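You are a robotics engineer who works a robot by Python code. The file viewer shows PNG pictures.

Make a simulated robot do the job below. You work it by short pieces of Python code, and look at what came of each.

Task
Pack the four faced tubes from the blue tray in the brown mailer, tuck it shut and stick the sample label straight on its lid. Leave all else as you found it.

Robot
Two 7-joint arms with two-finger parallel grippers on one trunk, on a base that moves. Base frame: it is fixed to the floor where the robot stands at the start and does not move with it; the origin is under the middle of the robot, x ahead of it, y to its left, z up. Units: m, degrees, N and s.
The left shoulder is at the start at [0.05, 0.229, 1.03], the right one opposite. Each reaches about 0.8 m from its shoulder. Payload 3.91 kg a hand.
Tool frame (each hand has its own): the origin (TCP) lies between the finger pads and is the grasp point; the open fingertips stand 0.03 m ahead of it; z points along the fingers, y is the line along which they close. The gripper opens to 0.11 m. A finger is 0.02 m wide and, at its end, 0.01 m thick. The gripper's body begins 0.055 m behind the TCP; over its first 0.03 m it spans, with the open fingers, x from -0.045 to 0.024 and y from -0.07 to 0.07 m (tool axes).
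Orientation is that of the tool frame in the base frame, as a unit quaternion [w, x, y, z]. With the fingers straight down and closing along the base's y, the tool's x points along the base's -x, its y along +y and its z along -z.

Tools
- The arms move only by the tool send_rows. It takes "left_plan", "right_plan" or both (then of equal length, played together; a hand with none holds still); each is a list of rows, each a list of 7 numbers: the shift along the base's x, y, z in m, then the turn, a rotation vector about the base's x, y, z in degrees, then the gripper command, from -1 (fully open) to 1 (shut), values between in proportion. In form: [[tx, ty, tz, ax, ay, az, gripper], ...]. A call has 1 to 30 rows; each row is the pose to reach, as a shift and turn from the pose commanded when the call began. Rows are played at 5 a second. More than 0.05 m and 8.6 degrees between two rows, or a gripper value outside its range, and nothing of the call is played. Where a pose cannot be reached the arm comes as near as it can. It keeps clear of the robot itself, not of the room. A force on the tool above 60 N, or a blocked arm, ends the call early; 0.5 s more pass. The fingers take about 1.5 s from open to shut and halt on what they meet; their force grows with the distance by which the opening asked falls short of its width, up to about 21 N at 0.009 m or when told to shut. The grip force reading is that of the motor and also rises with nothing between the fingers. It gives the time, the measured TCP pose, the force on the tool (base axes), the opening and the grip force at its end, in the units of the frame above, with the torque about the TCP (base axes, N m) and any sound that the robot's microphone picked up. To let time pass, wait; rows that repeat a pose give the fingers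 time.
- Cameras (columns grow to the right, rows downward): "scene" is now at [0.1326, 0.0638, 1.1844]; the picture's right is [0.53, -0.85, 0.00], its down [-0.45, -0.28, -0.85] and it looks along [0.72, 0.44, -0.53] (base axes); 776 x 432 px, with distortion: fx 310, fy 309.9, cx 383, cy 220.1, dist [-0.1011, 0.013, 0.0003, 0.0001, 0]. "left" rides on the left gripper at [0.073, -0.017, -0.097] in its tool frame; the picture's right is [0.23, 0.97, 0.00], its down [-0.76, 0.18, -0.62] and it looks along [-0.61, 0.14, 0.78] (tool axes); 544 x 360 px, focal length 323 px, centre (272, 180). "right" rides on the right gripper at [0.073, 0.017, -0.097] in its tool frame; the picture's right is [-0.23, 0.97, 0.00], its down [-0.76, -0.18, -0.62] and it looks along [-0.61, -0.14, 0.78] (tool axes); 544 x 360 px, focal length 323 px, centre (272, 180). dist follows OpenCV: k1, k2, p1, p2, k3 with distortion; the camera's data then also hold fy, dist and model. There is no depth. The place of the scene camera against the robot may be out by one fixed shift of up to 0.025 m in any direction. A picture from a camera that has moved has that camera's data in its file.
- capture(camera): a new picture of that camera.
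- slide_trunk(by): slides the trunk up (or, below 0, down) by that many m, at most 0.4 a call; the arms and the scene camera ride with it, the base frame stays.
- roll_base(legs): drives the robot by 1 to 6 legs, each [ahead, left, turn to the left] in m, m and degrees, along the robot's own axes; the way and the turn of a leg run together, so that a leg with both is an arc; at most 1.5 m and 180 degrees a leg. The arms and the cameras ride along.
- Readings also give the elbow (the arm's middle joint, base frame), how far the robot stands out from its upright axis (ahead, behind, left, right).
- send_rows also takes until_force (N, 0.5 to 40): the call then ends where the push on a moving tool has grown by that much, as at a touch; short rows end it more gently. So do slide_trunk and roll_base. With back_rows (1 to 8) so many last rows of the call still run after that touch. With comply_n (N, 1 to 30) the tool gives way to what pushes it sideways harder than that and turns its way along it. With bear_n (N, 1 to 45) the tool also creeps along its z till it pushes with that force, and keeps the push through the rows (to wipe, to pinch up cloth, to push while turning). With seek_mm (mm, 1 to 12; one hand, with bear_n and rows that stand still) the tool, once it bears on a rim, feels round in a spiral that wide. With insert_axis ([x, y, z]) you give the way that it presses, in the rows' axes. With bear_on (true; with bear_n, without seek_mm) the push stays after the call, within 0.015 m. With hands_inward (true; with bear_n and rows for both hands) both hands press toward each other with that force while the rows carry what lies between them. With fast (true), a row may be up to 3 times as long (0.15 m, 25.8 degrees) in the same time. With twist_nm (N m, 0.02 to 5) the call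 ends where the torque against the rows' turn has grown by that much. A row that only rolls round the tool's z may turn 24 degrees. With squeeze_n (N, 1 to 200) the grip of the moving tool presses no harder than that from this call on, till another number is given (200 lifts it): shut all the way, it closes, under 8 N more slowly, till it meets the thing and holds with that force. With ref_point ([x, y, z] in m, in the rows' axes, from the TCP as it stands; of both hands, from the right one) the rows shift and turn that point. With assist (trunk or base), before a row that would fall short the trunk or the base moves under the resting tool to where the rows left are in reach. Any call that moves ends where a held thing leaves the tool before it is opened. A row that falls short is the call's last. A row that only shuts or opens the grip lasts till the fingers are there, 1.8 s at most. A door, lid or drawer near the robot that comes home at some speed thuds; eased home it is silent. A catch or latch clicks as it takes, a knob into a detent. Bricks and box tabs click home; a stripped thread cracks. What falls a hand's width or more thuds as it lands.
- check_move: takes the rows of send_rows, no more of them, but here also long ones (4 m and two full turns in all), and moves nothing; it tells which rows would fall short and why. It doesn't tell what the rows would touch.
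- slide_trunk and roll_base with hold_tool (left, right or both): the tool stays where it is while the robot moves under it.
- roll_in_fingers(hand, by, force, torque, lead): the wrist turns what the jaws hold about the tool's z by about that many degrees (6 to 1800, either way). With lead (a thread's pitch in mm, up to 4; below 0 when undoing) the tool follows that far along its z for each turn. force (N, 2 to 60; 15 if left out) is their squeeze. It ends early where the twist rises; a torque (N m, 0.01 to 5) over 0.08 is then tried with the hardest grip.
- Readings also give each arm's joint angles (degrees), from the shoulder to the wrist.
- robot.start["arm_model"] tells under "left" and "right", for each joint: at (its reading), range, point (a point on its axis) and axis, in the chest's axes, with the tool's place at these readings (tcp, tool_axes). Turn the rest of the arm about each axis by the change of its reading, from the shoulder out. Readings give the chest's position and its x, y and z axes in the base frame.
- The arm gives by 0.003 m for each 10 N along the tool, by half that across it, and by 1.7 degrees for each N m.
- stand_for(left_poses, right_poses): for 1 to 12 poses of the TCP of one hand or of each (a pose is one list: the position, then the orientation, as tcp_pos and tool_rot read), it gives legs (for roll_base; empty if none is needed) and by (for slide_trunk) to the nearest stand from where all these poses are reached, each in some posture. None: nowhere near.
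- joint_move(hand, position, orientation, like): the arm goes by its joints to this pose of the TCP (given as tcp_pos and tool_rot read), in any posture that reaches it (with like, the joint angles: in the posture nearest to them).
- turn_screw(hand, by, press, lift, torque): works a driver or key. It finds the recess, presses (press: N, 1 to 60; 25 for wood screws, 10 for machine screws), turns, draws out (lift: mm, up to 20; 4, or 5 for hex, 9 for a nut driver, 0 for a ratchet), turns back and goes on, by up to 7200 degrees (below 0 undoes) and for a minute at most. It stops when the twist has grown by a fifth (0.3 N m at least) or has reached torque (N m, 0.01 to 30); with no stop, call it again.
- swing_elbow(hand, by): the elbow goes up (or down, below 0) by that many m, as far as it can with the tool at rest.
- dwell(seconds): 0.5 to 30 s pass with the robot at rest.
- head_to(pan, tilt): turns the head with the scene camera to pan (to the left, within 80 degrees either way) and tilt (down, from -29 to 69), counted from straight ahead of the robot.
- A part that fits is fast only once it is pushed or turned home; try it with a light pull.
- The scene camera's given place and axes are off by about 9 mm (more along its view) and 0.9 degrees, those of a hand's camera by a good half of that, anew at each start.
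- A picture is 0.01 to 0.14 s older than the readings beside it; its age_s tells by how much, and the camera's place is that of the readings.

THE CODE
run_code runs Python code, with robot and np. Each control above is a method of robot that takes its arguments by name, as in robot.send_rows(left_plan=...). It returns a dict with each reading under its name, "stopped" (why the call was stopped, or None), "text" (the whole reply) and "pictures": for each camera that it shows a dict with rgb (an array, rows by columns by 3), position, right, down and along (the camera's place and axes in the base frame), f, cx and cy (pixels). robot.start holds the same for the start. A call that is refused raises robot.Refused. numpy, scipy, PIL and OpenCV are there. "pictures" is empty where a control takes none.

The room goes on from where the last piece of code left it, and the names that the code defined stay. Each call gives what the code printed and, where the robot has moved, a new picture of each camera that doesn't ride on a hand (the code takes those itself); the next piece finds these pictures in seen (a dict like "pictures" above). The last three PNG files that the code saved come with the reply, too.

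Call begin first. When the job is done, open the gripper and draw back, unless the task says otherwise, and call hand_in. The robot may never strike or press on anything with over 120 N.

Request:
begin()

```text
The code runs in /workdir/runs/start0.
clock: 0.0
left_tcp_pos: [0.2635, 0.3222, 1.0628]
left_tool_rot: [0.0, 0.0, 1.0, 0.0]
left_force: [-0.7, 0.0, 0.2]
left_wrist_torque: [0.0, -0.01, -0.02]
left_width: 0.11
left_grip_force: 0.0
left_joint angles: [12.7, 116.6, 23.1, 123.9, -47.1, 102.0, -138.8]
left_elbow: [0.0371, 0.5005, 1.1711]
right_tcp_pos: [0.3509, 0.0165, 1.0625]
right_tool_rot: [-0.001, 0.0, 1.0, 0.0]
right_force: [-0.6, 0.0, 0.9]
right_wrist_torque: [0.02, -0.02, -0.01]
right_width: 0.1098
right_grip_force: 0.0
right_joint angles: [111.7, 10.3, -72.8, 93.2, -66.3, 108.5, -89.8]
right_elbow: [0.335, -0.2643, 1.1496]
trunk travel left (down, up): [-0.25, 0.253]
robot x, y, heading: [0.0019, 0.0017, 0.1]
stands out: [0.407, 0.295, 0.577, 0.325]
chest position: [-0.0004, 0.0001, 1.0303]
chest axes: [[1.0, 0.0, 0.0], [0.0, 1.0, 0.0], [0.0, 0.0, 1.0]]
head pan, tilt: [31.7, 32.1]
at 0 s; pictures: scene
```

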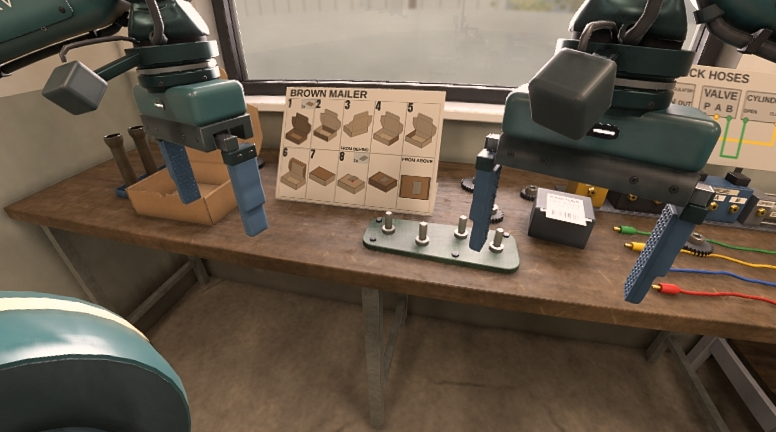

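```python
import numpy as np, cv2, json
from PIL import Image
print(robot.start.keys())
print(robot.start['arm_model'])
p=robot.start['pictures']
for k,v in p.items():
    print(k,{a:b for a,b in v.items() if a!='rgb'})
def save(pic,name,scale=1,crop=None):
    im=pic['rgb'] if isinstance(pic,dict) else pic
    if crop is not None: im=im[crop[1]:crop[3],crop[0]:crop[2]]
    im=Image.fromarray(np.asarray(im).astype(np.uint8))
    if scale!=1: im=im.resize((int(im.width*scale),int(im.height*scale)),Image.LANCZOS)
    im.save(name)
r=robot.capture(camera='left'); print(r.keys()); print(r['text']); save(r['pictures']['left'],'l.png',1.5)
r=robot.capture(camera='right'); save(r['pictures']['right'],'r.png',1.5)
save(p['scene'],'s.png',5,(260,70,460,230))
```

```text
dict_keys(['stopped', 'text', 'clock', 'left_tcp_pos', 'left_tool_rot', 'left_force', 'left_wrist_torque', 'left_width', 'left_grip_force', 'left_joint angles', 'left_elbow', 'right_tcp_pos', 'right_tool_rot', 'right_force', 'right_wrist_torque', 'right_width', 'right_grip_force', 'right_joint angles', 'right_elbow', 'trunk travel left (down, up)', 'robot x, y, heading', 'stands out', 'chest position', 'chest axes', 'head pan, tilt', 'pictures', 'arm_model'])
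{'left': {'at': [12.67, 116.61, 23.11, 123.94, -47.05, 101.96, -138.78], 'range': [[-66.0, 170.0], [-23.0, 147.0], [-147.0, 147.0], [2.0, 144.0], [-164.0, 164.0], [-115.0, 115.0], [-172.0, 172.0]], 'point': [[0.05, 0.1646, 0.0], [0.05, 0.229, 0.0], [0.0409, 0.3121, 0.0406], [0.036, 0.5026, 0.1464], [0.1141, 0.4536, 0.1796], [0.2641, 0.322, 0.2219], [0.2641, 0.322, 0.1669]], 'axis': [[0.0, -1.0, 0.0], [0.9756, 0.0, 0.2193], [0.0982, -0.8941, -0.437], [0.5633, 0.412, -0.7162], [-0.7354, 0.6451, -0.2074], [0.6595, 0.7517, -0.0002], [0.0, 0.0003, 1.0]], 'slides': [False, False, False, False, False, False, False], 'tcp': [0.2641, 0.3219, 0.0319], 'tool_axes': [[-1.0, 0.0007, 0.0], [0.0007, 1.0, -0.0003], [0.0, -0.0003, -1.0]]}, 'right': {'at': [111.68, 10.27, -72.77, 93.21, -66.27, 108.47, -89.82], 'range': [[-66.0, 170.0], [-23.0, 147.0], [-147.0, 147.0], [2.0, 144.0], [-164.0, 164.0], [-115.0, 115.0], [-172.0, 172.0]], 'point': [[0.05, -0.1646, 0.0], [0.05, -0.229, 0.0], [0.135, -0.2456, 0.0338], [0.3344, -0.2655, 0.1194], [0.3525, -0.1769, 0.1575], [0.352, 0.0165, 0.2223], [0.352, 0.0165, 0.1673]], 'axis': [[0.0, -1.0, 0.0], [0.3694, 0.0, -0.9293], [0.9144, -0.1783, 0.3635], [-0.4019, -0.2915, 0.8681], [-0.0024, 0.9483, 0.3173], [-1.0, -0.0025, -0.0002], [0.0002, 0.0006, -1.0]], 'slides': [False, False, False, False, False, False, False], 'tcp': [0.3521, 0.0166, 0.0323], 'tool_axes': [[-1.0, 0.0007, -0.0002], [0.0007, 1.0, 0.0006], [0.0002, 0.0006, -1.0]]}}
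scene {'position': array([0.1326, 0.0638, 1.1844]), 'right': array([ 0.5253, -0.8509,  0.    ]), 'down': array([-0.4526, -0.2794, -0.8468]), 'along': array([ 0.7205,  0.4448, -0.5319]), 'f': 310.0, 'cx': 383.0, 'cy': 220.1, 'fy': 309.9, 'dist': array([-1.011e-01,  1.300e-02,  3.000e-04,  1.000e-04,  0.000e+00]), 'model': 'radial', 'age_s': 0.026}
right {'position': array([0.2789, 0.0337, 1.1602]), 'right': array([2.286e-01, 9.735e-01, 2.000e-04]), 'down': array([ 0.7623, -0.1791,  0.6219]), 'along': array([ 0.6055, -0.142 , -0.783 ]), 'f': 322.6, 'cx': 272.0, 'cy': 180.0, 'age_s': 0.017}
left {'position': array([0.1914, 0.3044, 1.1597]), 'right': array([-2.263e-01,  9.741e-01,  3.000e-04]), 'down': array([0.762 , 0.1769, 0.6229]), 'along': array([ 0.6067,  0.1413, -0.7823]), 'f': 322.6, 'cx': 272.0, 'cy': 180.0, 'age_s': 0.031}
dict_keys(['stopped', 'text', 'taken', 'pictures'])
taken
at 0 s; pictures: l.png, r.png, s.png
```

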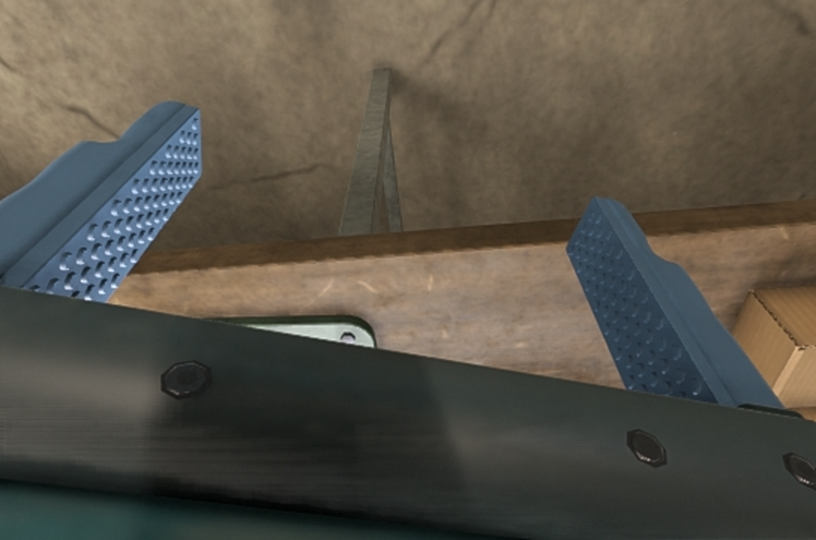

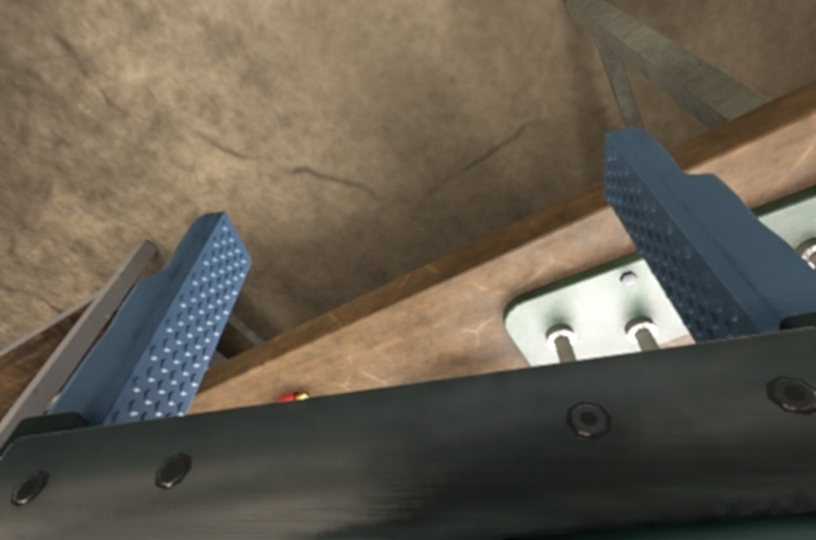

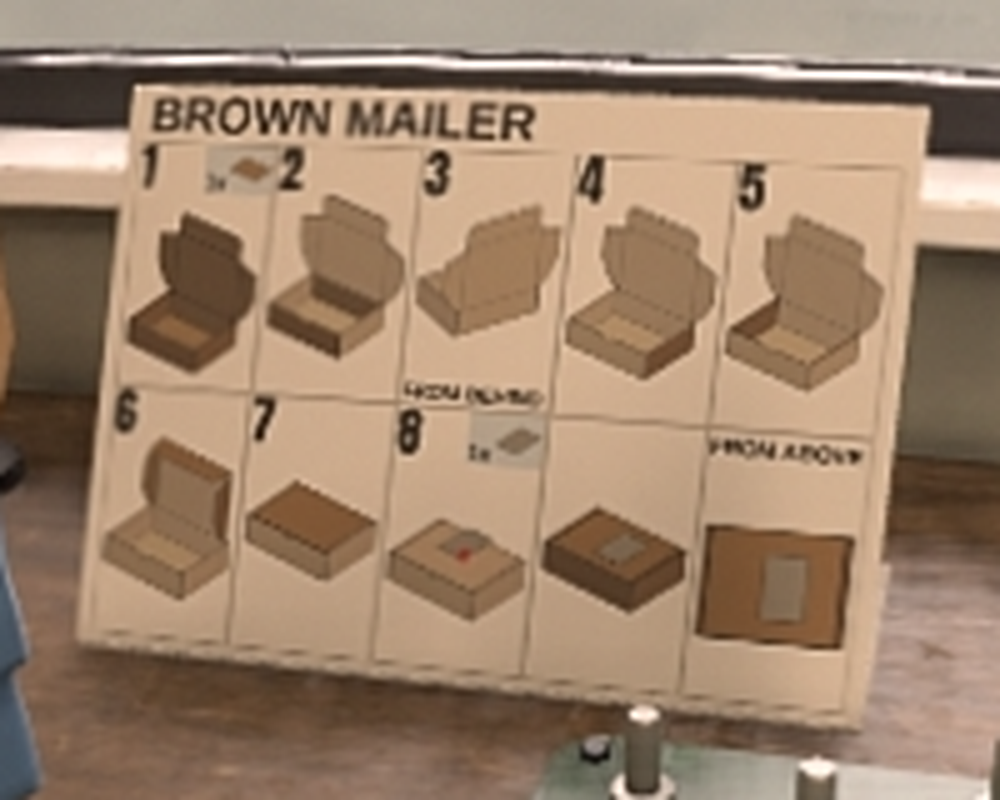

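```python
def scene():
    return robot.capture(camera='scene')['pictures']['scene']
def hand(h):
    return robot.capture(camera=h)['pictures'][h]
r=robot.head_to(pan=65,tilt=30); print(r['text'])
P1=scene(); save(P1,'a.png',1.6)
r=robot.head_to(pan=-10,tilt=30)
P2=scene(); save(P2,'b.png',1.6)
r=robot.head_to(pan=-60,tilt=25)
P3=scene(); save(P3,'c.png',1.6)
```

```text
clock: 1.4
left_tcp_pos: [0.2635, 0.3222, 1.0628]
left_tool_rot: [0.0, 0.0, 1.0, 0.0]
left_force: [-0.2, 1.0, 0.2]
left_wrist_torque: [-0.02, -0.03, -0.01]
left_width: 0.11
left_grip_force: 0.0
left_joint angles: [12.7, 116.6, 23.1, 123.9, -47.1, 102.0, -138.8]
left_elbow: [0.0371, 0.5005, 1.1711]
right_tcp_pos: [0.3509, 0.0165, 1.0625]
right_tool_rot: [-0.001, 0.0, 1.0, 0.0]
right_force: [-0.5, -0.3, 0.2]
right_wrist_torque: [0.01, 0.01, 0.01]
right_width: 0.1098
right_grip_force: 0.0
right_joint angles: [111.7, 10.3, -72.8, 93.2, -66.3, 108.5, -89.8]
right_elbow: [0.335, -0.2643, 1.1496]
trunk travel left (down, up): [-0.25, 0.253]
robot x, y, heading: [0.0019, 0.0017, 0.1]
stands out: [0.407, 0.295, 0.577, 0.325]
chest position: [-0.0004, 0.0001, 1.0303]
chest axes: [[1.0, 0.0, 0.0], [0.0, 1.0, 0.0], [0.0, 0.0, 1.0]]
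head pan, tilt: [64.9, 30.1]
at 5 s; pictures: scene, a.png, b.png, c.png
```

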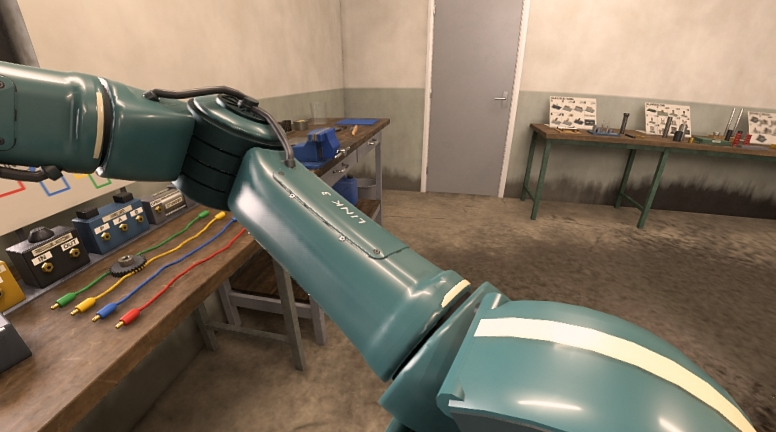

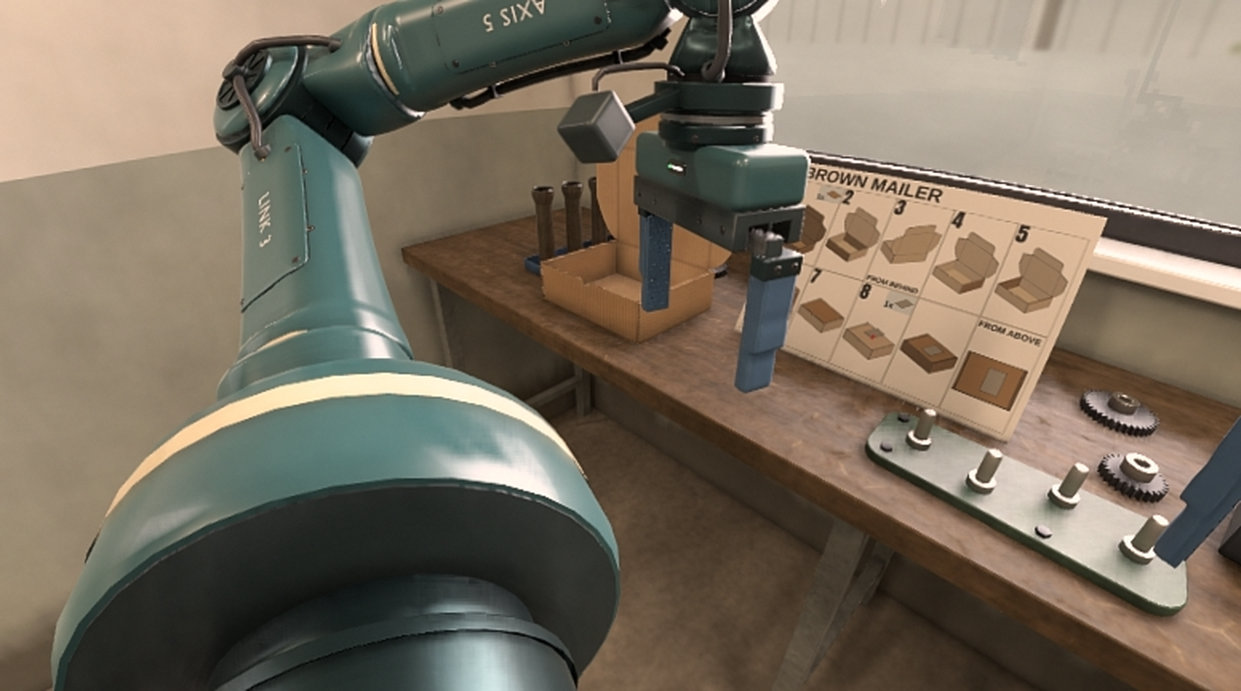

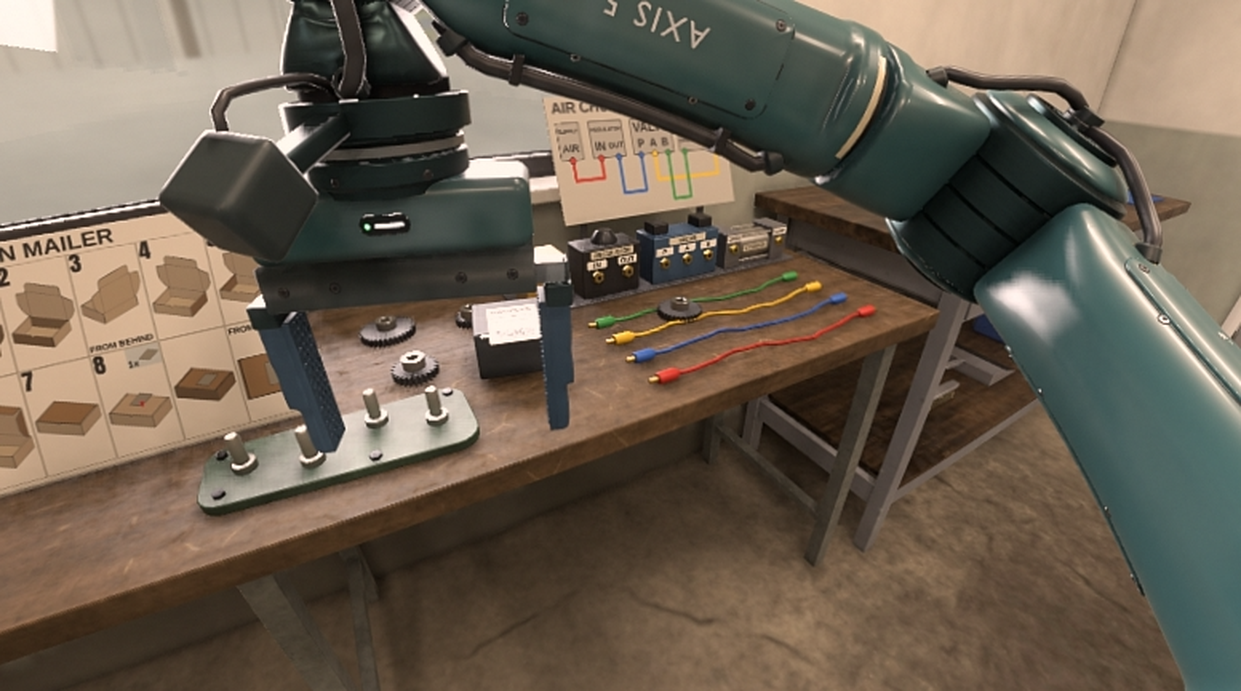

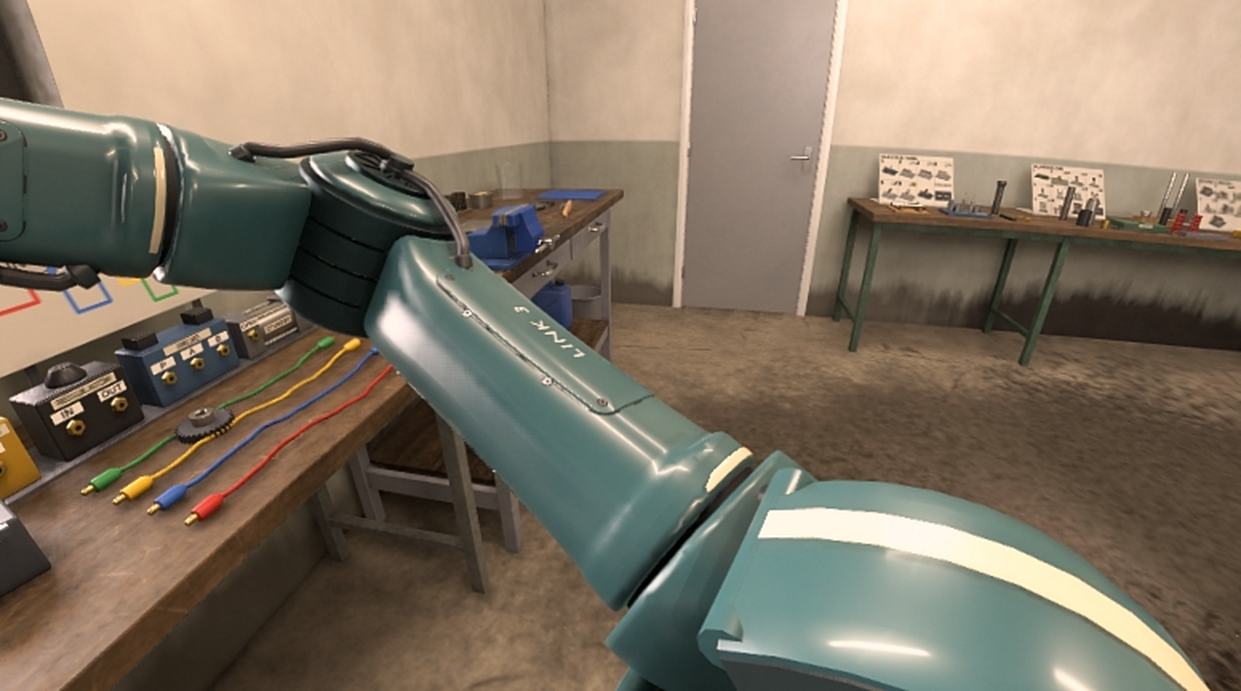

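```python
from scipy.spatial.transform import Rotation as Rot
def ray(pic,u,v):
    if 'dist' in pic:
        K=np.array([[pic['f'],0,pic['cx']],[0,pic.get('fy',pic['f']),pic['cy']],[0,0,1]])
        xy=cv2.undistortPointsIter(np.array([[[u,v]]],float),K,np.array(pic['dist']),None,None,(cv2.TERM_CRITERIA_COUNT|cv2.TERM_CRITERIA_EPS,100,1e-9))[0,0]
    else:
        xy=((u-pic['cx'])/pic['f'],(v-pic['cy'])/pic['f'])
    d=xy[0]*np.array(pic['right'])+xy[1]*np.array(pic['down'])+np.array(pic['along'])
    return np.array(pic['position']),d/np.linalg.norm(d)
def onz(pic,u,v,z):
    o,d=ray(pic,u,v); return o+d*(z-o[2])/d[2]
def proj(pic,X):
    X=np.atleast_2d(X)-np.array(pic['position'])
    x=X@np.array(pic['right']);y=X@np.array(pic['down']);z=X@np.array(pic['along'])
    x=x/z;y=y/z
    if 'dist' in pic:
        k1,k2,p1,p2,k3=pic['dist'];r2=x*x+y*y;s=1+k1*r2+k2*r2**2+k3*r2**3
        x,y=x*s+2*p1*x*y+p2*(r2+2*x*x),y*s+p1*(r2+2*y*y)+2*p2*x*y
    return np.stack([x*pic['f']+pic['cx'],y*pic.get('fy',pic['f'])+pic['cy']],1)
def tri(obs):
    A=np.zeros((3,3));b=np.zeros(3)
    for pic,u,v in obs:
        o,d=ray(pic,u,v);M=np.eye(3)-np.outer(d,d);A+=M;b+=M@o
    X=np.linalg.solve(A,b)
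    return X,[np.round(proj(pic,X)[0]-[u,v],1).tolist() for pic,u,v in obs]
np.set_printoptions(precision=4,suppress=True)
S0=robot.start['pictures']['scene'];L0=robot.start['pictures']['left'];R0=robot.start['pictures']['right']
print(tri([(S0,373,239),(L0,348/1.5,337/1.5)]))
print(tri([(S0,455,255),(R0,629/1.5,278/1.5)]))
for z in (0.83,0.85,0.87):
    print(z,[onz(S0,u,v,z) for u,v in [(5,207),(370,275),(776,328),(205,226),(130,210),(560,205)]])
```

```text
(array([0.5198, 0.3244, 0.8505]), [[0.1, -0.1], [0.1, -0.2]])
(array([0.6506, 0.1958, 0.7684]), [[3.3, 3.2], [6.5, 1.4]])
0.83 [array([0.1223, 1.2861, 0.83  ]), array([0.4535, 0.2876, 0.83  ]), array([ 0.6657, -0.3254,  0.83  ]), array([0.3906, 0.6746, 0.83  ]), array([0.3269, 0.9123, 0.83  ]), array([0.8962, 0.032 , 0.83  ])]
0.85 [array([0.1229, 1.2172, 0.85  ]), array([0.4354, 0.275 , 0.85  ]), array([ 0.6357, -0.3035,  0.85  ]), array([0.376 , 0.6401, 0.85  ]), array([0.3159, 0.8644, 0.85  ]), array([0.8531, 0.0338, 0.85  ])]
0.87 [array([0.1234, 1.1482, 0.87  ]), array([0.4173, 0.2623, 0.87  ]), array([ 0.6056, -0.2815,  0.87  ]), array([0.3615, 0.6056, 0.87  ]), array([0.305 , 0.8165, 0.87  ]), array([0.81  , 0.0356, 0.87  ])]
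at 5 s; pictures: none, as the robot has not moved
```

```python
ST={}
def upd(r):
    for k,v in r.items():
        if k not in('pictures','text'): ST[k]=v
    return r
def brief(r,hs=('left','right')):
    s=f"t={r.get('clock')} stopped={r.get('stopped')}"
    for h in hs:
        if h+'_tcp_pos' in r: s+=f"\n {h}: p={r[h+'_tcp_pos']} q={r[h+'_tool_rot']} F={r[h+'_force']} T={r[h+'_wrist_torque']} w={r[h+'_width']} g={r[h+'_grip_force']} j={r[h+'_joint angles']} el={r[h+'_elbow']}"
    known={'stopped','text','clock','pictures','trunk travel left (down, up)','robot x, y, heading','stands out','chest position','chest axes','head pan, tilt'}
    for k in r:
        if k not in known and not (k.startswith('left_') or k.startswith('right_')): s+=f"\n {k}: {r[k]}"
    s+=f"\n base={r.get('robot x, y, heading')} chest={r.get('chest position')} out={r.get('stands out')}"
    print(s)
r=upd(robot.slide_trunk(by=0.2))
r=upd(robot.roll_base(legs=[[0,0,18.7]])); brief(r)
robot.head_to(pan=70,tilt=30);P1=scene(); save(P1,'a.png',1.6)
robot.head_to(pan=40,tilt=40);P2=scene(); save(P2,'b.png',1.6)
robot.head_to(pan=0,tilt=45);P3=scene(); save(P3,'c.png',1.6)
```

```text
t=9.4 stopped=None
 left: p=[0.1473, 0.3899, 1.2617] q=[0.0, -0.161, 0.987, -0.001] F=[0.2, -0.5, 0.0] T=[-0.01, 0.0, -0.03] w=0.11 g=0.1 j=[12.7, 116.7, 23.0, 123.8, -47.0, 101.9, -138.9] el=[-0.1276, 0.4878, 1.3766]
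 right: p=[0.3283, 0.1275, 1.2619] q=[0.0, -0.16, 0.987, 0.001] F=[-0.9, -0.5, 0.1] T=[0.01, 0.03, 0.0] w=0.1098 g=0.1 j=[111.9, 10.3, -72.9, 93.1, -66.1, 108.4, -89.9] el=[0.4031, -0.1441, 1.3492]
 base=[0.0012, -0.0011, 18.8] chest=[0.0002, -0.0001, 1.2293] out=[0.407, 0.295, 0.576, 0.325]
at 15 s; pictures: scene, a.png, b.png, c.png
```

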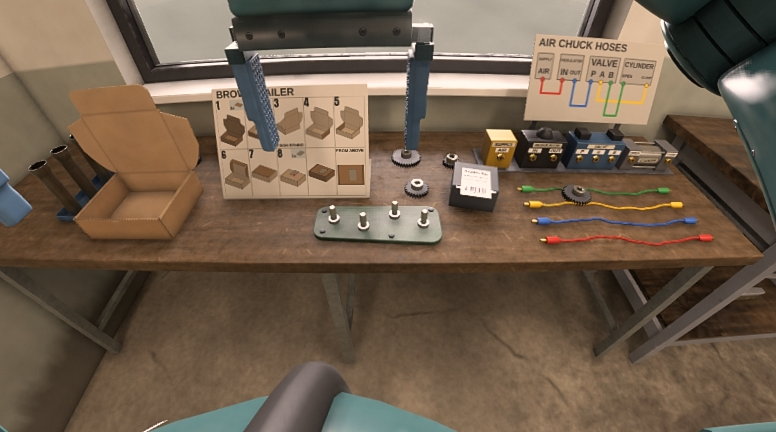

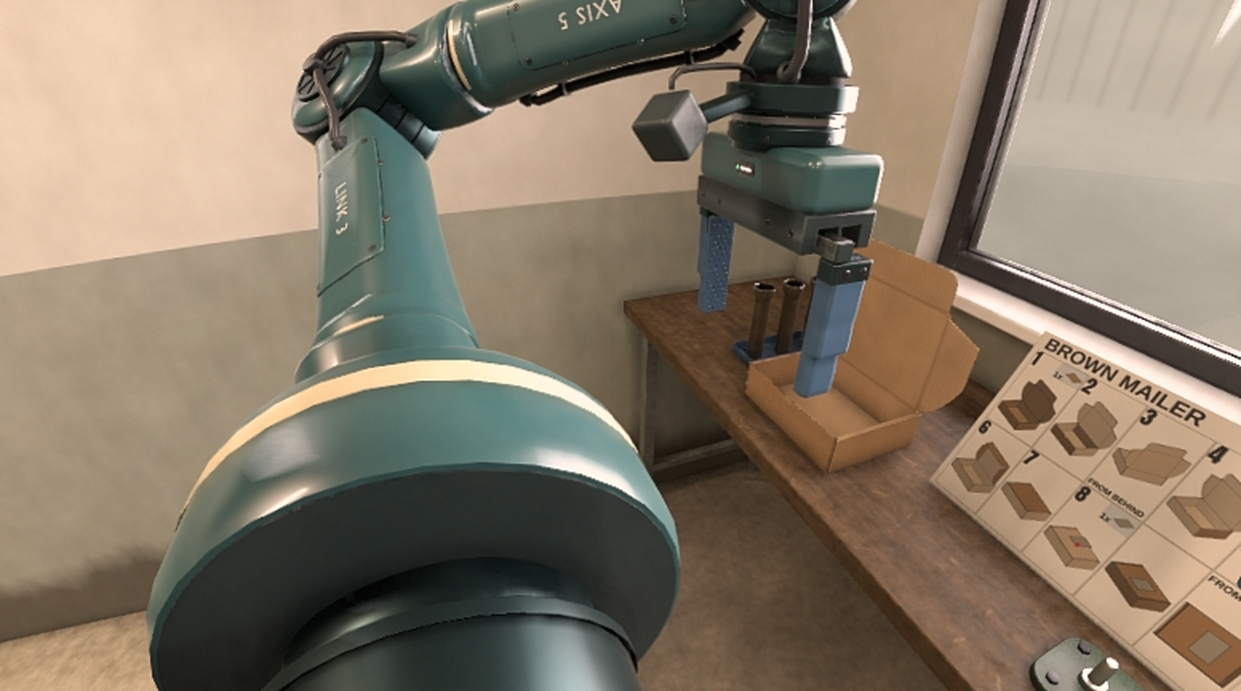

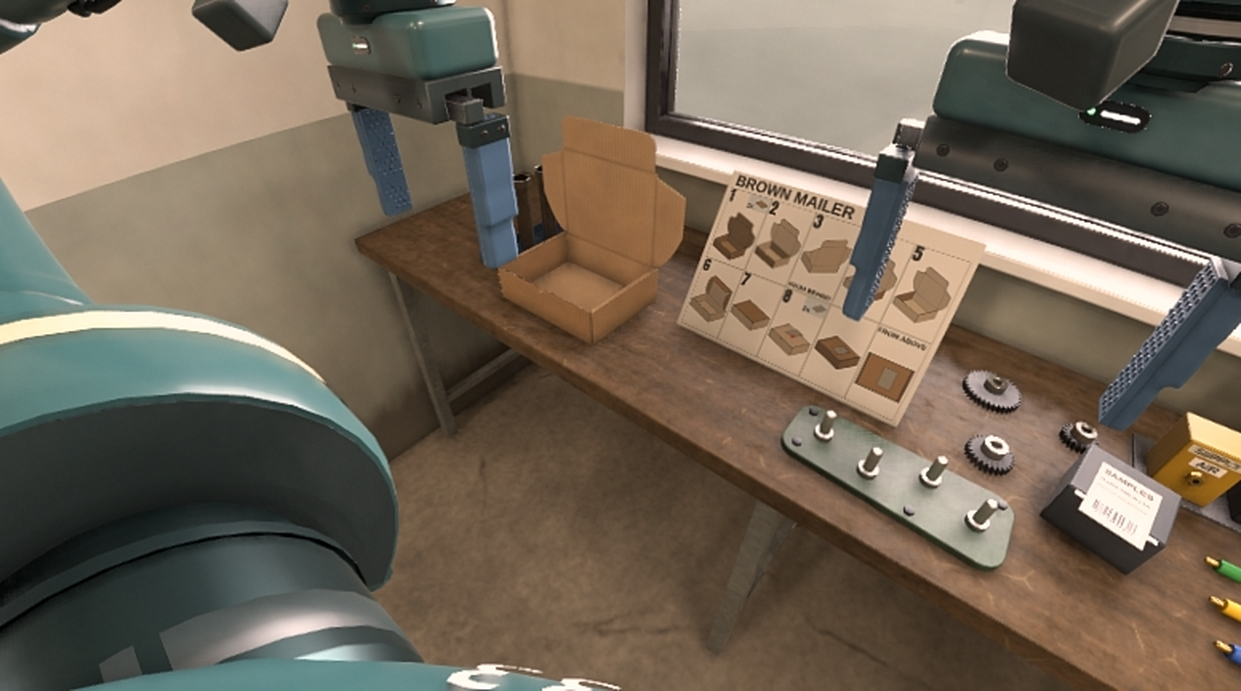

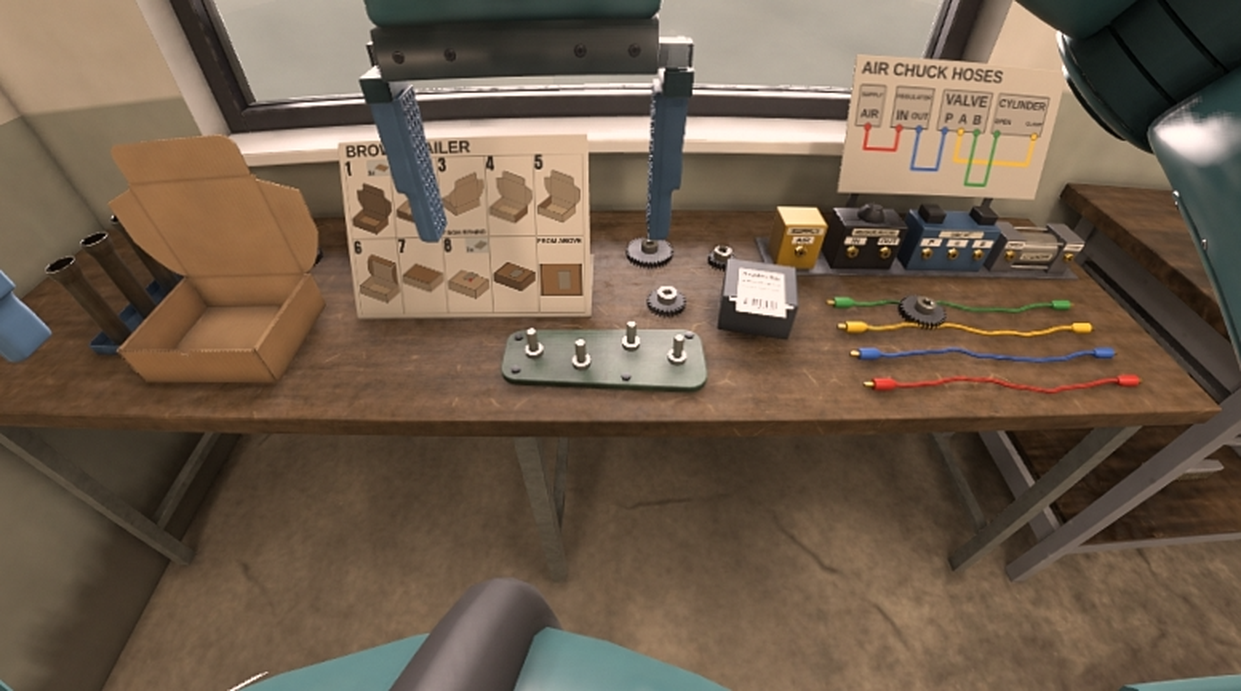

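```python
TH=18.7
RW=Rot.from_euler('z',TH,degrees=True).as_matrix()  # W->base
def toW(p): return RW.T@np.asarray(p,float)
def toB(p): return RW@np.asarray(p,float)
def picW(p):
    q=dict(p)
    for k in('position','right','down','along'): q[k]=toW(p[k])
    return q
def scene(): return picW(robot.capture(camera='scene')['pictures']['scene'])
def hand(h): return picW(robot.capture(camera=h)['pictures'][h])
A1,A2,A3=picW(P1),picW(P2),picW(P3);S0W=picW(S0)
print('wall',onz(A3,168/1.6,565/1.6,0),onz(A3,105/1.6,688/1.6,0),onz(A1,5/1.6,640/1.6,0),onz(A1,145/1.6,618/1.6,0),onz(A2,392/1.6,460/1.6,0))
print('corner',tri([(A1,624/1.6,302/1.6),(A2,356/1.6,240/1.6),(S0W,4,208)]))
print('box FR bottom',tri([(A1,832/1.6,472/1.6),(A2,590/1.6,345/1.6),(A3,277/1.6,381/1.6),(S0W,213,224)]))
for z in (0.84,):
  print('edge',[onz(A3,u/1.6,v/1.6,z) for u,v in[(10,415),(620,423),(1220,408)]])
  print('box',[onz(A3,u/1.6,v/1.6,z) for u,v in[(145,380),(277,381),(322,308)]])
  print('tray',onz(A3,95/1.6,352/1.6,z))
  print('disp',[onz(A3,u/1.6,v/1.6,z) for u,v in[(718,329),(788,337)]])
  print('card',[onz(A3,u/1.6,v/1.6,z) for u,v in[(357,318),(591,316)]])
save(P3,'a.png',6,(205,75,385,205))
save(P2,'b.png',6,(640,260,760,370))
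save(P2,'c.png',5,(295,60,445,225))
```

```text
wall [0.6144 1.3013 0.    ] [0.2863 1.2926 0.    ] [-1.4617  1.354   0.    ] [-1.0353  1.3204  0.    ] [0.4242 1.3365 0.    ]
corner (array([0.5978, 1.4298, 0.7482]), [[2.1, 0.5], [-1.0, -1.4], [-2.3, 2.3]])
box FR bottom (array([0.6612, 0.5774, 0.7682]), [[2.0, 1.8], [2.9, -0.9], [-5.6, -0.8], [-1.2, 3.5]])
edge [array([0.5199, 0.9168, 0.84  ]), array([ 0.5255, -0.0089,  0.84  ]), array([ 0.5347, -0.9367,  0.84  ])]
box [array([0.5944, 0.7194, 0.84  ]), array([0.5952, 0.4916, 0.84  ]), array([0.7604, 0.4919, 0.84  ])]
tray [0.6553 0.8662 0.84  ]
disp [array([ 0.7063, -0.1632,  0.84  ]), array([ 0.6885, -0.2698,  0.84  ])]
card [array([0.7339, 0.4189, 0.84  ]), array([0.7367, 0.0354, 0.84  ])]
at 15 s; pictures: a.png, b.png, c.png
```

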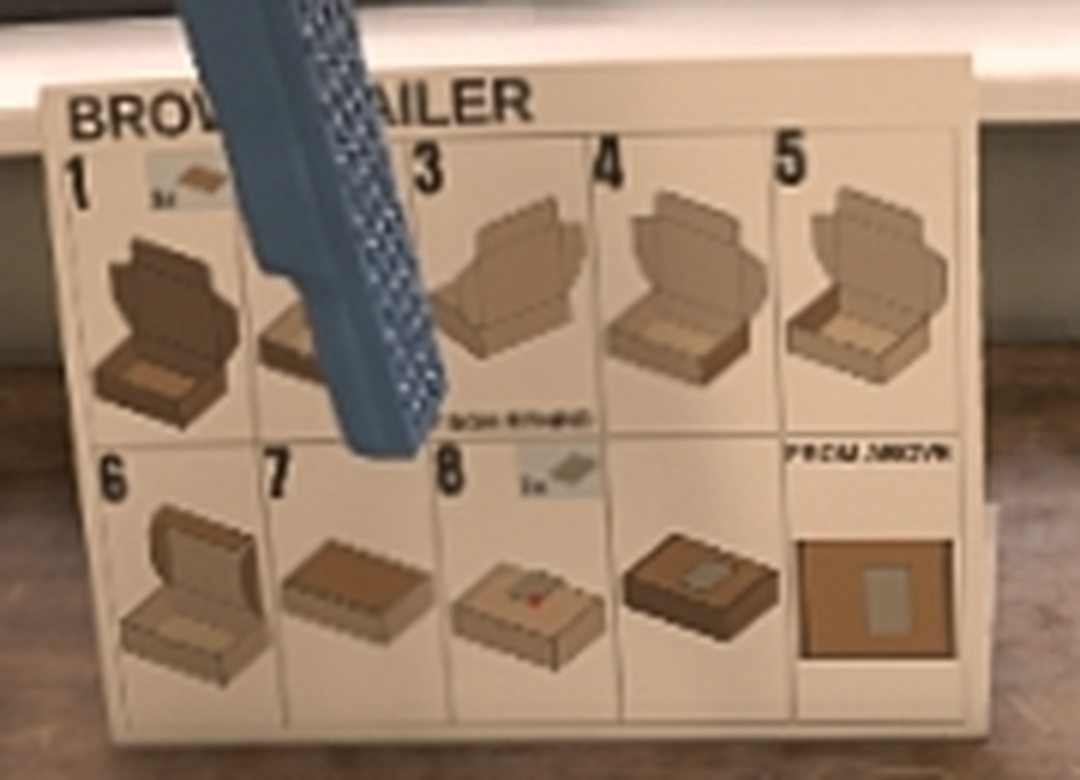

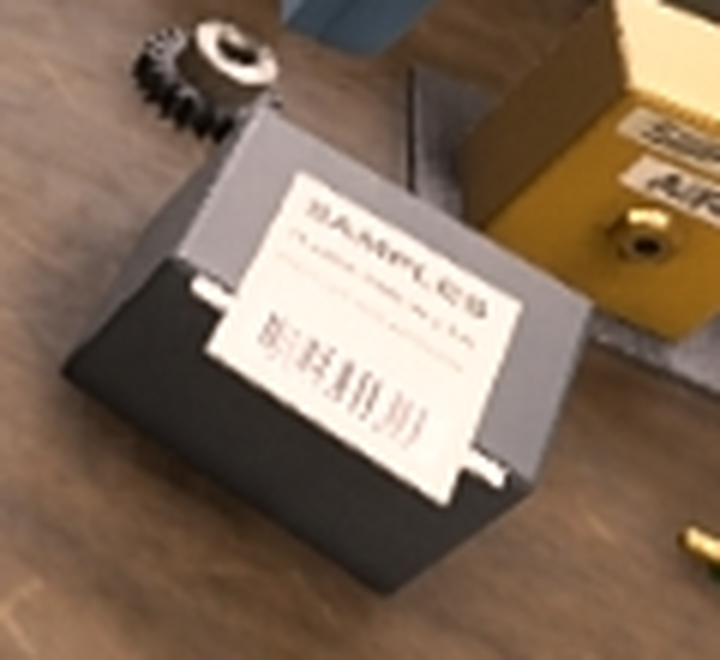

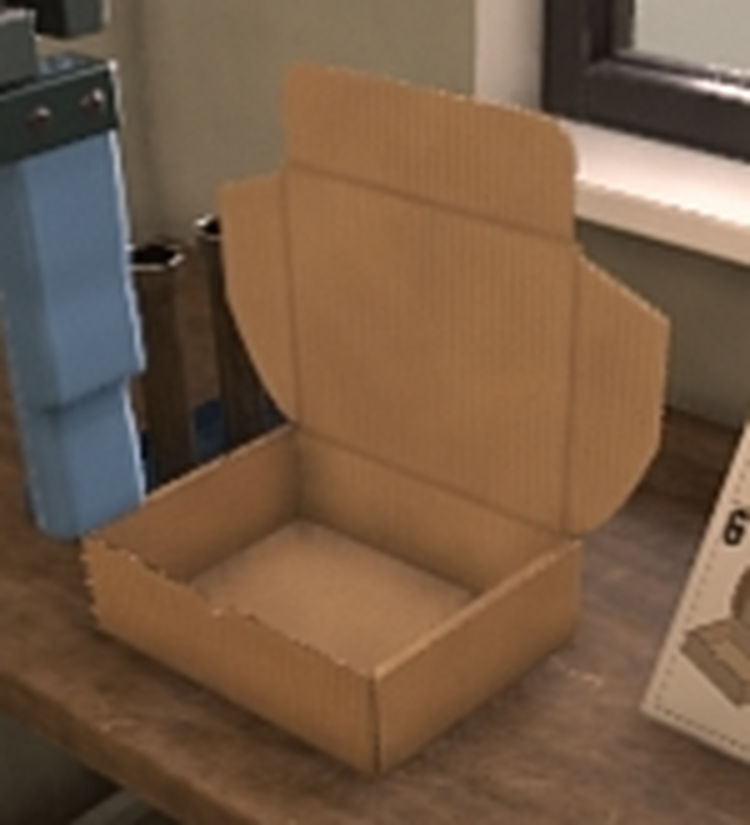

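```python
def q2R(q): return Rot.from_quat([q[1],q[2],q[3],q[0]]).as_matrix()
def R2q(R):
    q=Rot.from_matrix(R).as_quat(); return [float(q[3]),float(q[0]),float(q[1]),float(q[2])]
def pose(h): return toW(ST[h+'_tcp_pos']), RW.T@q2R(ST[h+'_tool_rot'])
DOWN=np.diag([-1.,1,-1])
def rx(a): return Rot.from_euler('x',a,degrees=True).as_matrix()
def ry(a): return Rot.from_euler('y',a,degrees=True).as_matrix()
def rz(a): return Rot.from_euler('z',a,degrees=True).as_matrix()
GR={'left':-1.,'right':-1.}
def gw(w): return float(np.clip(1-2*w/0.11,-1,1))
def brief(r,hs=('left','right')):
    s=f"t={r.get('clock')} stopped={r.get('stopped')}"
    for h in hs:
        if h+'_tcp_pos' in r:
            R=RW.T@q2R(r[h+'_tool_rot'])
            s+=f"\n {h}: pW={toW(r[h+'_tcp_pos'])} z={R[:,2].round(3)} y={R[:,1].round(3)} F={toW(r[h+'_force']).round(1)} T={toW(r[h+'_wrist_torque']).round(2)} w={r[h+'_width']} g={r[h+'_grip_force']}\n     j={r[h+'_joint angles']} el={toW(r[h+'_elbow']).round(3)}"
    known={'stopped','text','clock','pictures','trunk travel left (down, up)','robot x, y, heading','stands out','chest position','chest axes','head pan, tilt'}
    std=('tcp_pos','tool_rot','force','wrist_torque','width','grip_force','joint angles','elbow')
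    for k in r:
        if k in known: continue
        if any(k==h+'_'+x for h in('left','right') for x in std): continue
        s+=f"\n {k}: {r[k]}"
    if 'chest position' in r: s+=f"\n chestW={toW(r['chest position']).round(3)} head={r['robot x, y, heading'][2]-TH:.1f}"
    print(s)
def mkrows(tg,step=0.04,astep=7.5):
    # tg: {hand:[(p,R,g),...]} waypoints in W, same number for each hand
    hs=list(tg);n=len(tg[hs[0]]);out={h:[] for h in hs}
    cur={h:(*pose(h),GR[h]) for h in hs}
    for i in range(n):
        N=1;nx={}
        for h in hs:
            p,R,g=tg[h][i]
            p=cur[h][0] if p is None else np.array(p,float);R=cur[h][1] if R is None else R;g=cur[h][2] if g is None else g
            nx[h]=(p,R,g)
            N=max(N,int(np.ceil(np.linalg.norm(p-cur[h][0])/step-1e-6)),int(np.ceil(np.degrees(Rot.from_matrix(R@cur[h][1].T).magnitude())/astep-1e-6)))
        for h in hs:
            p,R,g=nx[h];p0,R0,g0=cur[h];rv=Rot.from_matrix(R@R0.T).as_rotvec()
            for k in range(1,N+1):
                s=k/N;out[h].append((p0+(p-p0)*s,Rot.from_rotvec(rv*s).as_matrix()@R0,g))
            cur[h]=nx[h]
    return out
def torows(h,lst,ref=None):
    p0,R0=pose(h) if ref is None else ref
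    return [[*map(float,toB(p-p0)),*map(float,toB(np.degrees(Rot.from_matrix(R@R0.T).as_rotvec()))),float(g)] for p,R,g in lst]
def path(tg,step=0.04,astep=7.5,quiet=False,**kw):
    out=mkrows(tg,step,astep);hs=list(out);n=len(out[hs[0]])
    for i in range(0,n,30):
        args={h+'_plan':torows(h,out[h][i:i+30]) for h in hs}
        r=upd(robot.send_rows(**args,**kw))
        for h in hs: GR[h]=args[h+'_plan'][-1][6]
        if r['stopped']: break
    if not quiet or r['stopped']: brief(r,hs)
    for h in hs:
        e=np.linalg.norm(pose(h)[0]-out[h][-1][0]);a=np.degrees(Rot.from_matrix(pose(h)[1]@out[h][-1][1].T).magnitude())
        if (e>0.003 or a>1.5): print(f'  !! {h} off target by {e:.4f} m {a:.1f} deg')
    return r
def go(h,p=None,R=None,g=None,**kw): return path({h:[(p,R,g)]},**kw)
def rel(h,d,g=None,**kw): return go(h,pose(h)[0]+np.array(d,float),None,g,**kw)
def chk(h,wps):
    rows=torows(h,[(np.array(p,float),R,GR[h]) for p,R in wps])
    r=robot.check_move(**{h+'_plan':rows}); print(r['text']); return r
def grip(h,g,n=2,**kw):
    r=upd(robot.send_rows(**{h+'_plan':[[0,0,0,0,0,0,float(g)]]*n},**kw));GR[h]=g;brief(r,[h]);return r
go('right',[0.35,-0.25,1.26],DOWN)
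r=upd(robot.roll_base(legs=[[0.03,0.55,0]]));brief(r)
robot.head_to(pan=5,tilt=50);P1=scene(); save(P1,'a.png',2,(150,0,650,330))
```

```text
t=16.6 stopped=None
 right: pW=[ 0.35   -0.2485  1.2604] z=[ 0.001  0.004 -1.   ] y=[-0.001  1.     0.004] F=[ 0.8 -0.2  0.2] T=[ 0.01 -0.    0.01] w=0.1098 g=0.0
     j=[124.4, 58.1, -87.6, 112.4, -59.6, 110.9, -119.5] el=[ 0.202 -0.479  1.334]
 right joints allow a turn about the tool's z of: [310.0, -50.0]
 chestW=[0.    0.    1.229] head=0.1
t=21.9 stopped=None
 left: pW=[0.2908 0.8753 1.2622] z=[-0.002  0.    -1.   ] y=[-0.005  1.     0.   ] F=[-0.   0.5 -0.4] T=[-0.03  0.02  0.03] w=0.11 g=0.0
     j=[12.7, 116.8, 23.1, 123.8, -46.9, 102.0, -138.9] el=[0.063 1.054 1.374]
 right: pW=[0.3796 0.3029 1.2594] z=[-0.    -0.002 -1.   ] y=[-0.005  1.    -0.002] F=[-0.4 -1.   0.4] T=[-0.04 -0.02  0.01] w=0.1098 g=0.1
     j=[124.4, 57.9, -87.6, 112.3, -59.6, 111.1, -119.4] el=[0.23  0.072 1.332]
 chestW=[0.028 0.552 1.229] head=0.4
at 23 s; pictures: scene, a.png
```

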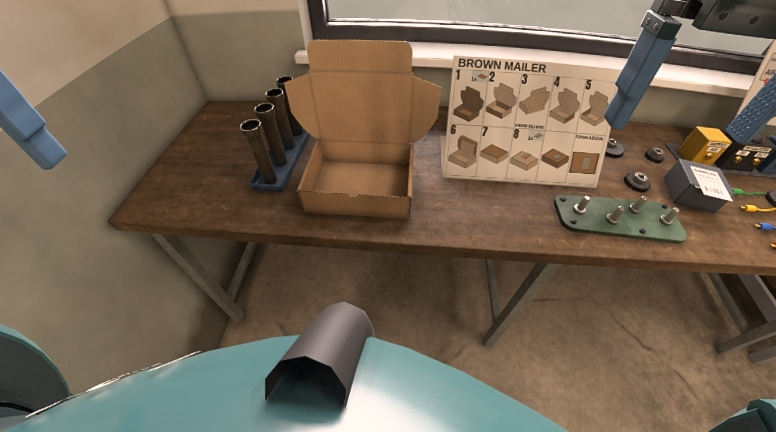

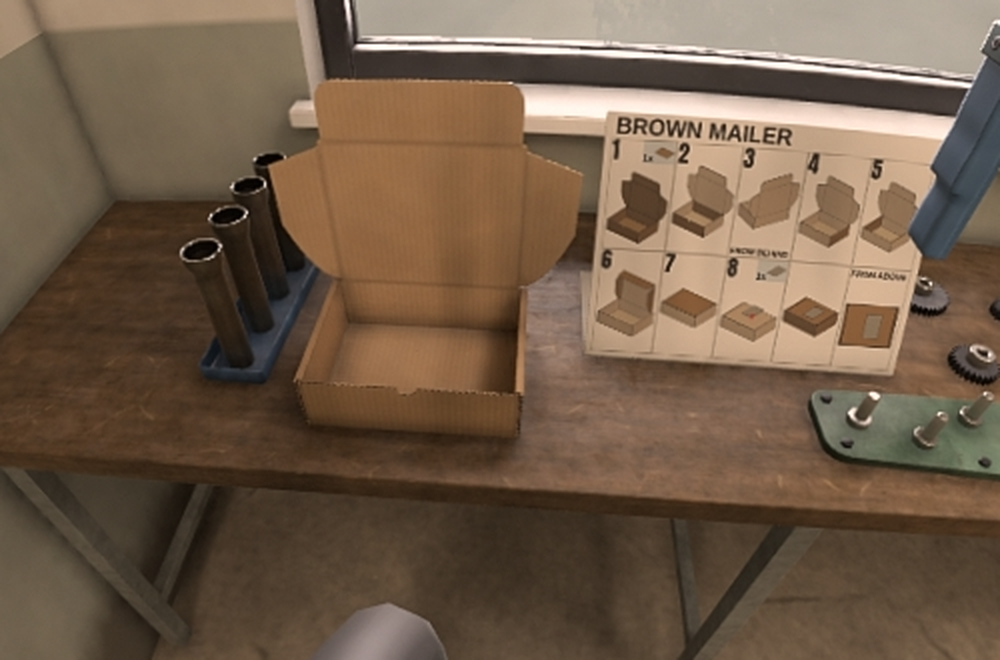

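```python
B1=P1
def c(u,v): return (B1,u/2+150,v/2)
def a3(u,v): return (A3,u/1.6,v/1.6)
def a2(u,v): return (A2,295+u/5,60+v/5)
pts={'FRb':[c(518,436),a3(277,381),a2(378,772)],'FLb':[c(308,424),a3(145,380),a2(97,628)],
'FRt':[c(524,393),a3(259,350),a2(376,678)],'FLt':[c(295,380),a3(117,348),a2(84,543)],
'BRt':[c(526,288),a3(313,273),a2(581,540)],'BLt':[c(335,280),a3(184,277),a2(297,425)],
'lidTR':[c(525,148),a3(254,177),a2(578,246)],'lidTL':[c(318,143),a3(127,183),a2(285,165)],
'flapR':[c(582,174),a3(299,195),a2(670,320)],'flapL':[c(269,164),a3(110,204),a2(219,186)],
't1':[c(201,250),a3(61,265)],'t2':[c(229,215),a3(94,240)],
'cardBL':[c(586,354),a3(357,318)],'cardBR':[c(892,374),a3(591,316)],'cardTL':[c(608,111),a3(339,143)]}
for k,o in pts.items(): print(k,*tri(o))
save(B1,'a.png',6,(225,30,455,225))
```

```text
FRb [0.6342 0.5453 0.7956] [[-0.4, -0.5], [-4.2, 0.0], [2.9, 2.0]]
FLb [0.6352 0.7989 0.7902] [[-0.3, -0.6], [-3.9, 0.8], [2.7, 1.1]]
FRt [0.636  0.5433 0.8637] [[-0.5, 0.3], [-5.0, -0.1], [3.8, 1.8]]
FLt [0.6381 0.8012 0.8594] [[-0.3, 0.1], [-3.0, 1.9], [2.7, -0.4]]
BRt [0.8339 0.5463 0.8607] [[-0.4, -0.4], [-4.4, -0.1], [3.4, 1.9]]
BLt [0.8282 0.799  0.8634] [[-0.3, -0.9], [-2.5, -0.1], [1.5, 1.5]]
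lidTR [0.8273 0.56   1.0501] [[-0.4, -0.3], [-3.9, -0.8], [2.8, 2.0]]
lidTL [0.8249 0.7892 1.0518] [[-0.5, -1.4], [-3.3, 0.7], [2.4, 1.3]]
flapR [0.8247 0.495  1.0226] [[-0.4, 0.8], [-4.0, -2.6], [2.4, 2.8]]
flapL [0.8281 0.854  1.0213] [[-0.5, -0.1], [-4.9, -1.1], [2.9, 2.1]]
t1 [0.7505 0.9276 0.952 ] [[-0.0, 0.2], [-0.0, -0.1]]
t2 [0.8225 0.9184 0.955 ] [[0.0, 0.6], [-0.1, -0.5]]
cardBL [0.7903 0.4586 0.7907] [[0.0, -0.1], [-0.0, 0.1]]
cardBR [0.7926 0.0386 0.7927] [[-0.0, 0.3], [-0.0, -0.3]]
cardTL [0.9454 0.461  1.048 ] [[-0.0, 0.4], [-0.1, -0.4]]
at 23 s; pictures: a.png
```

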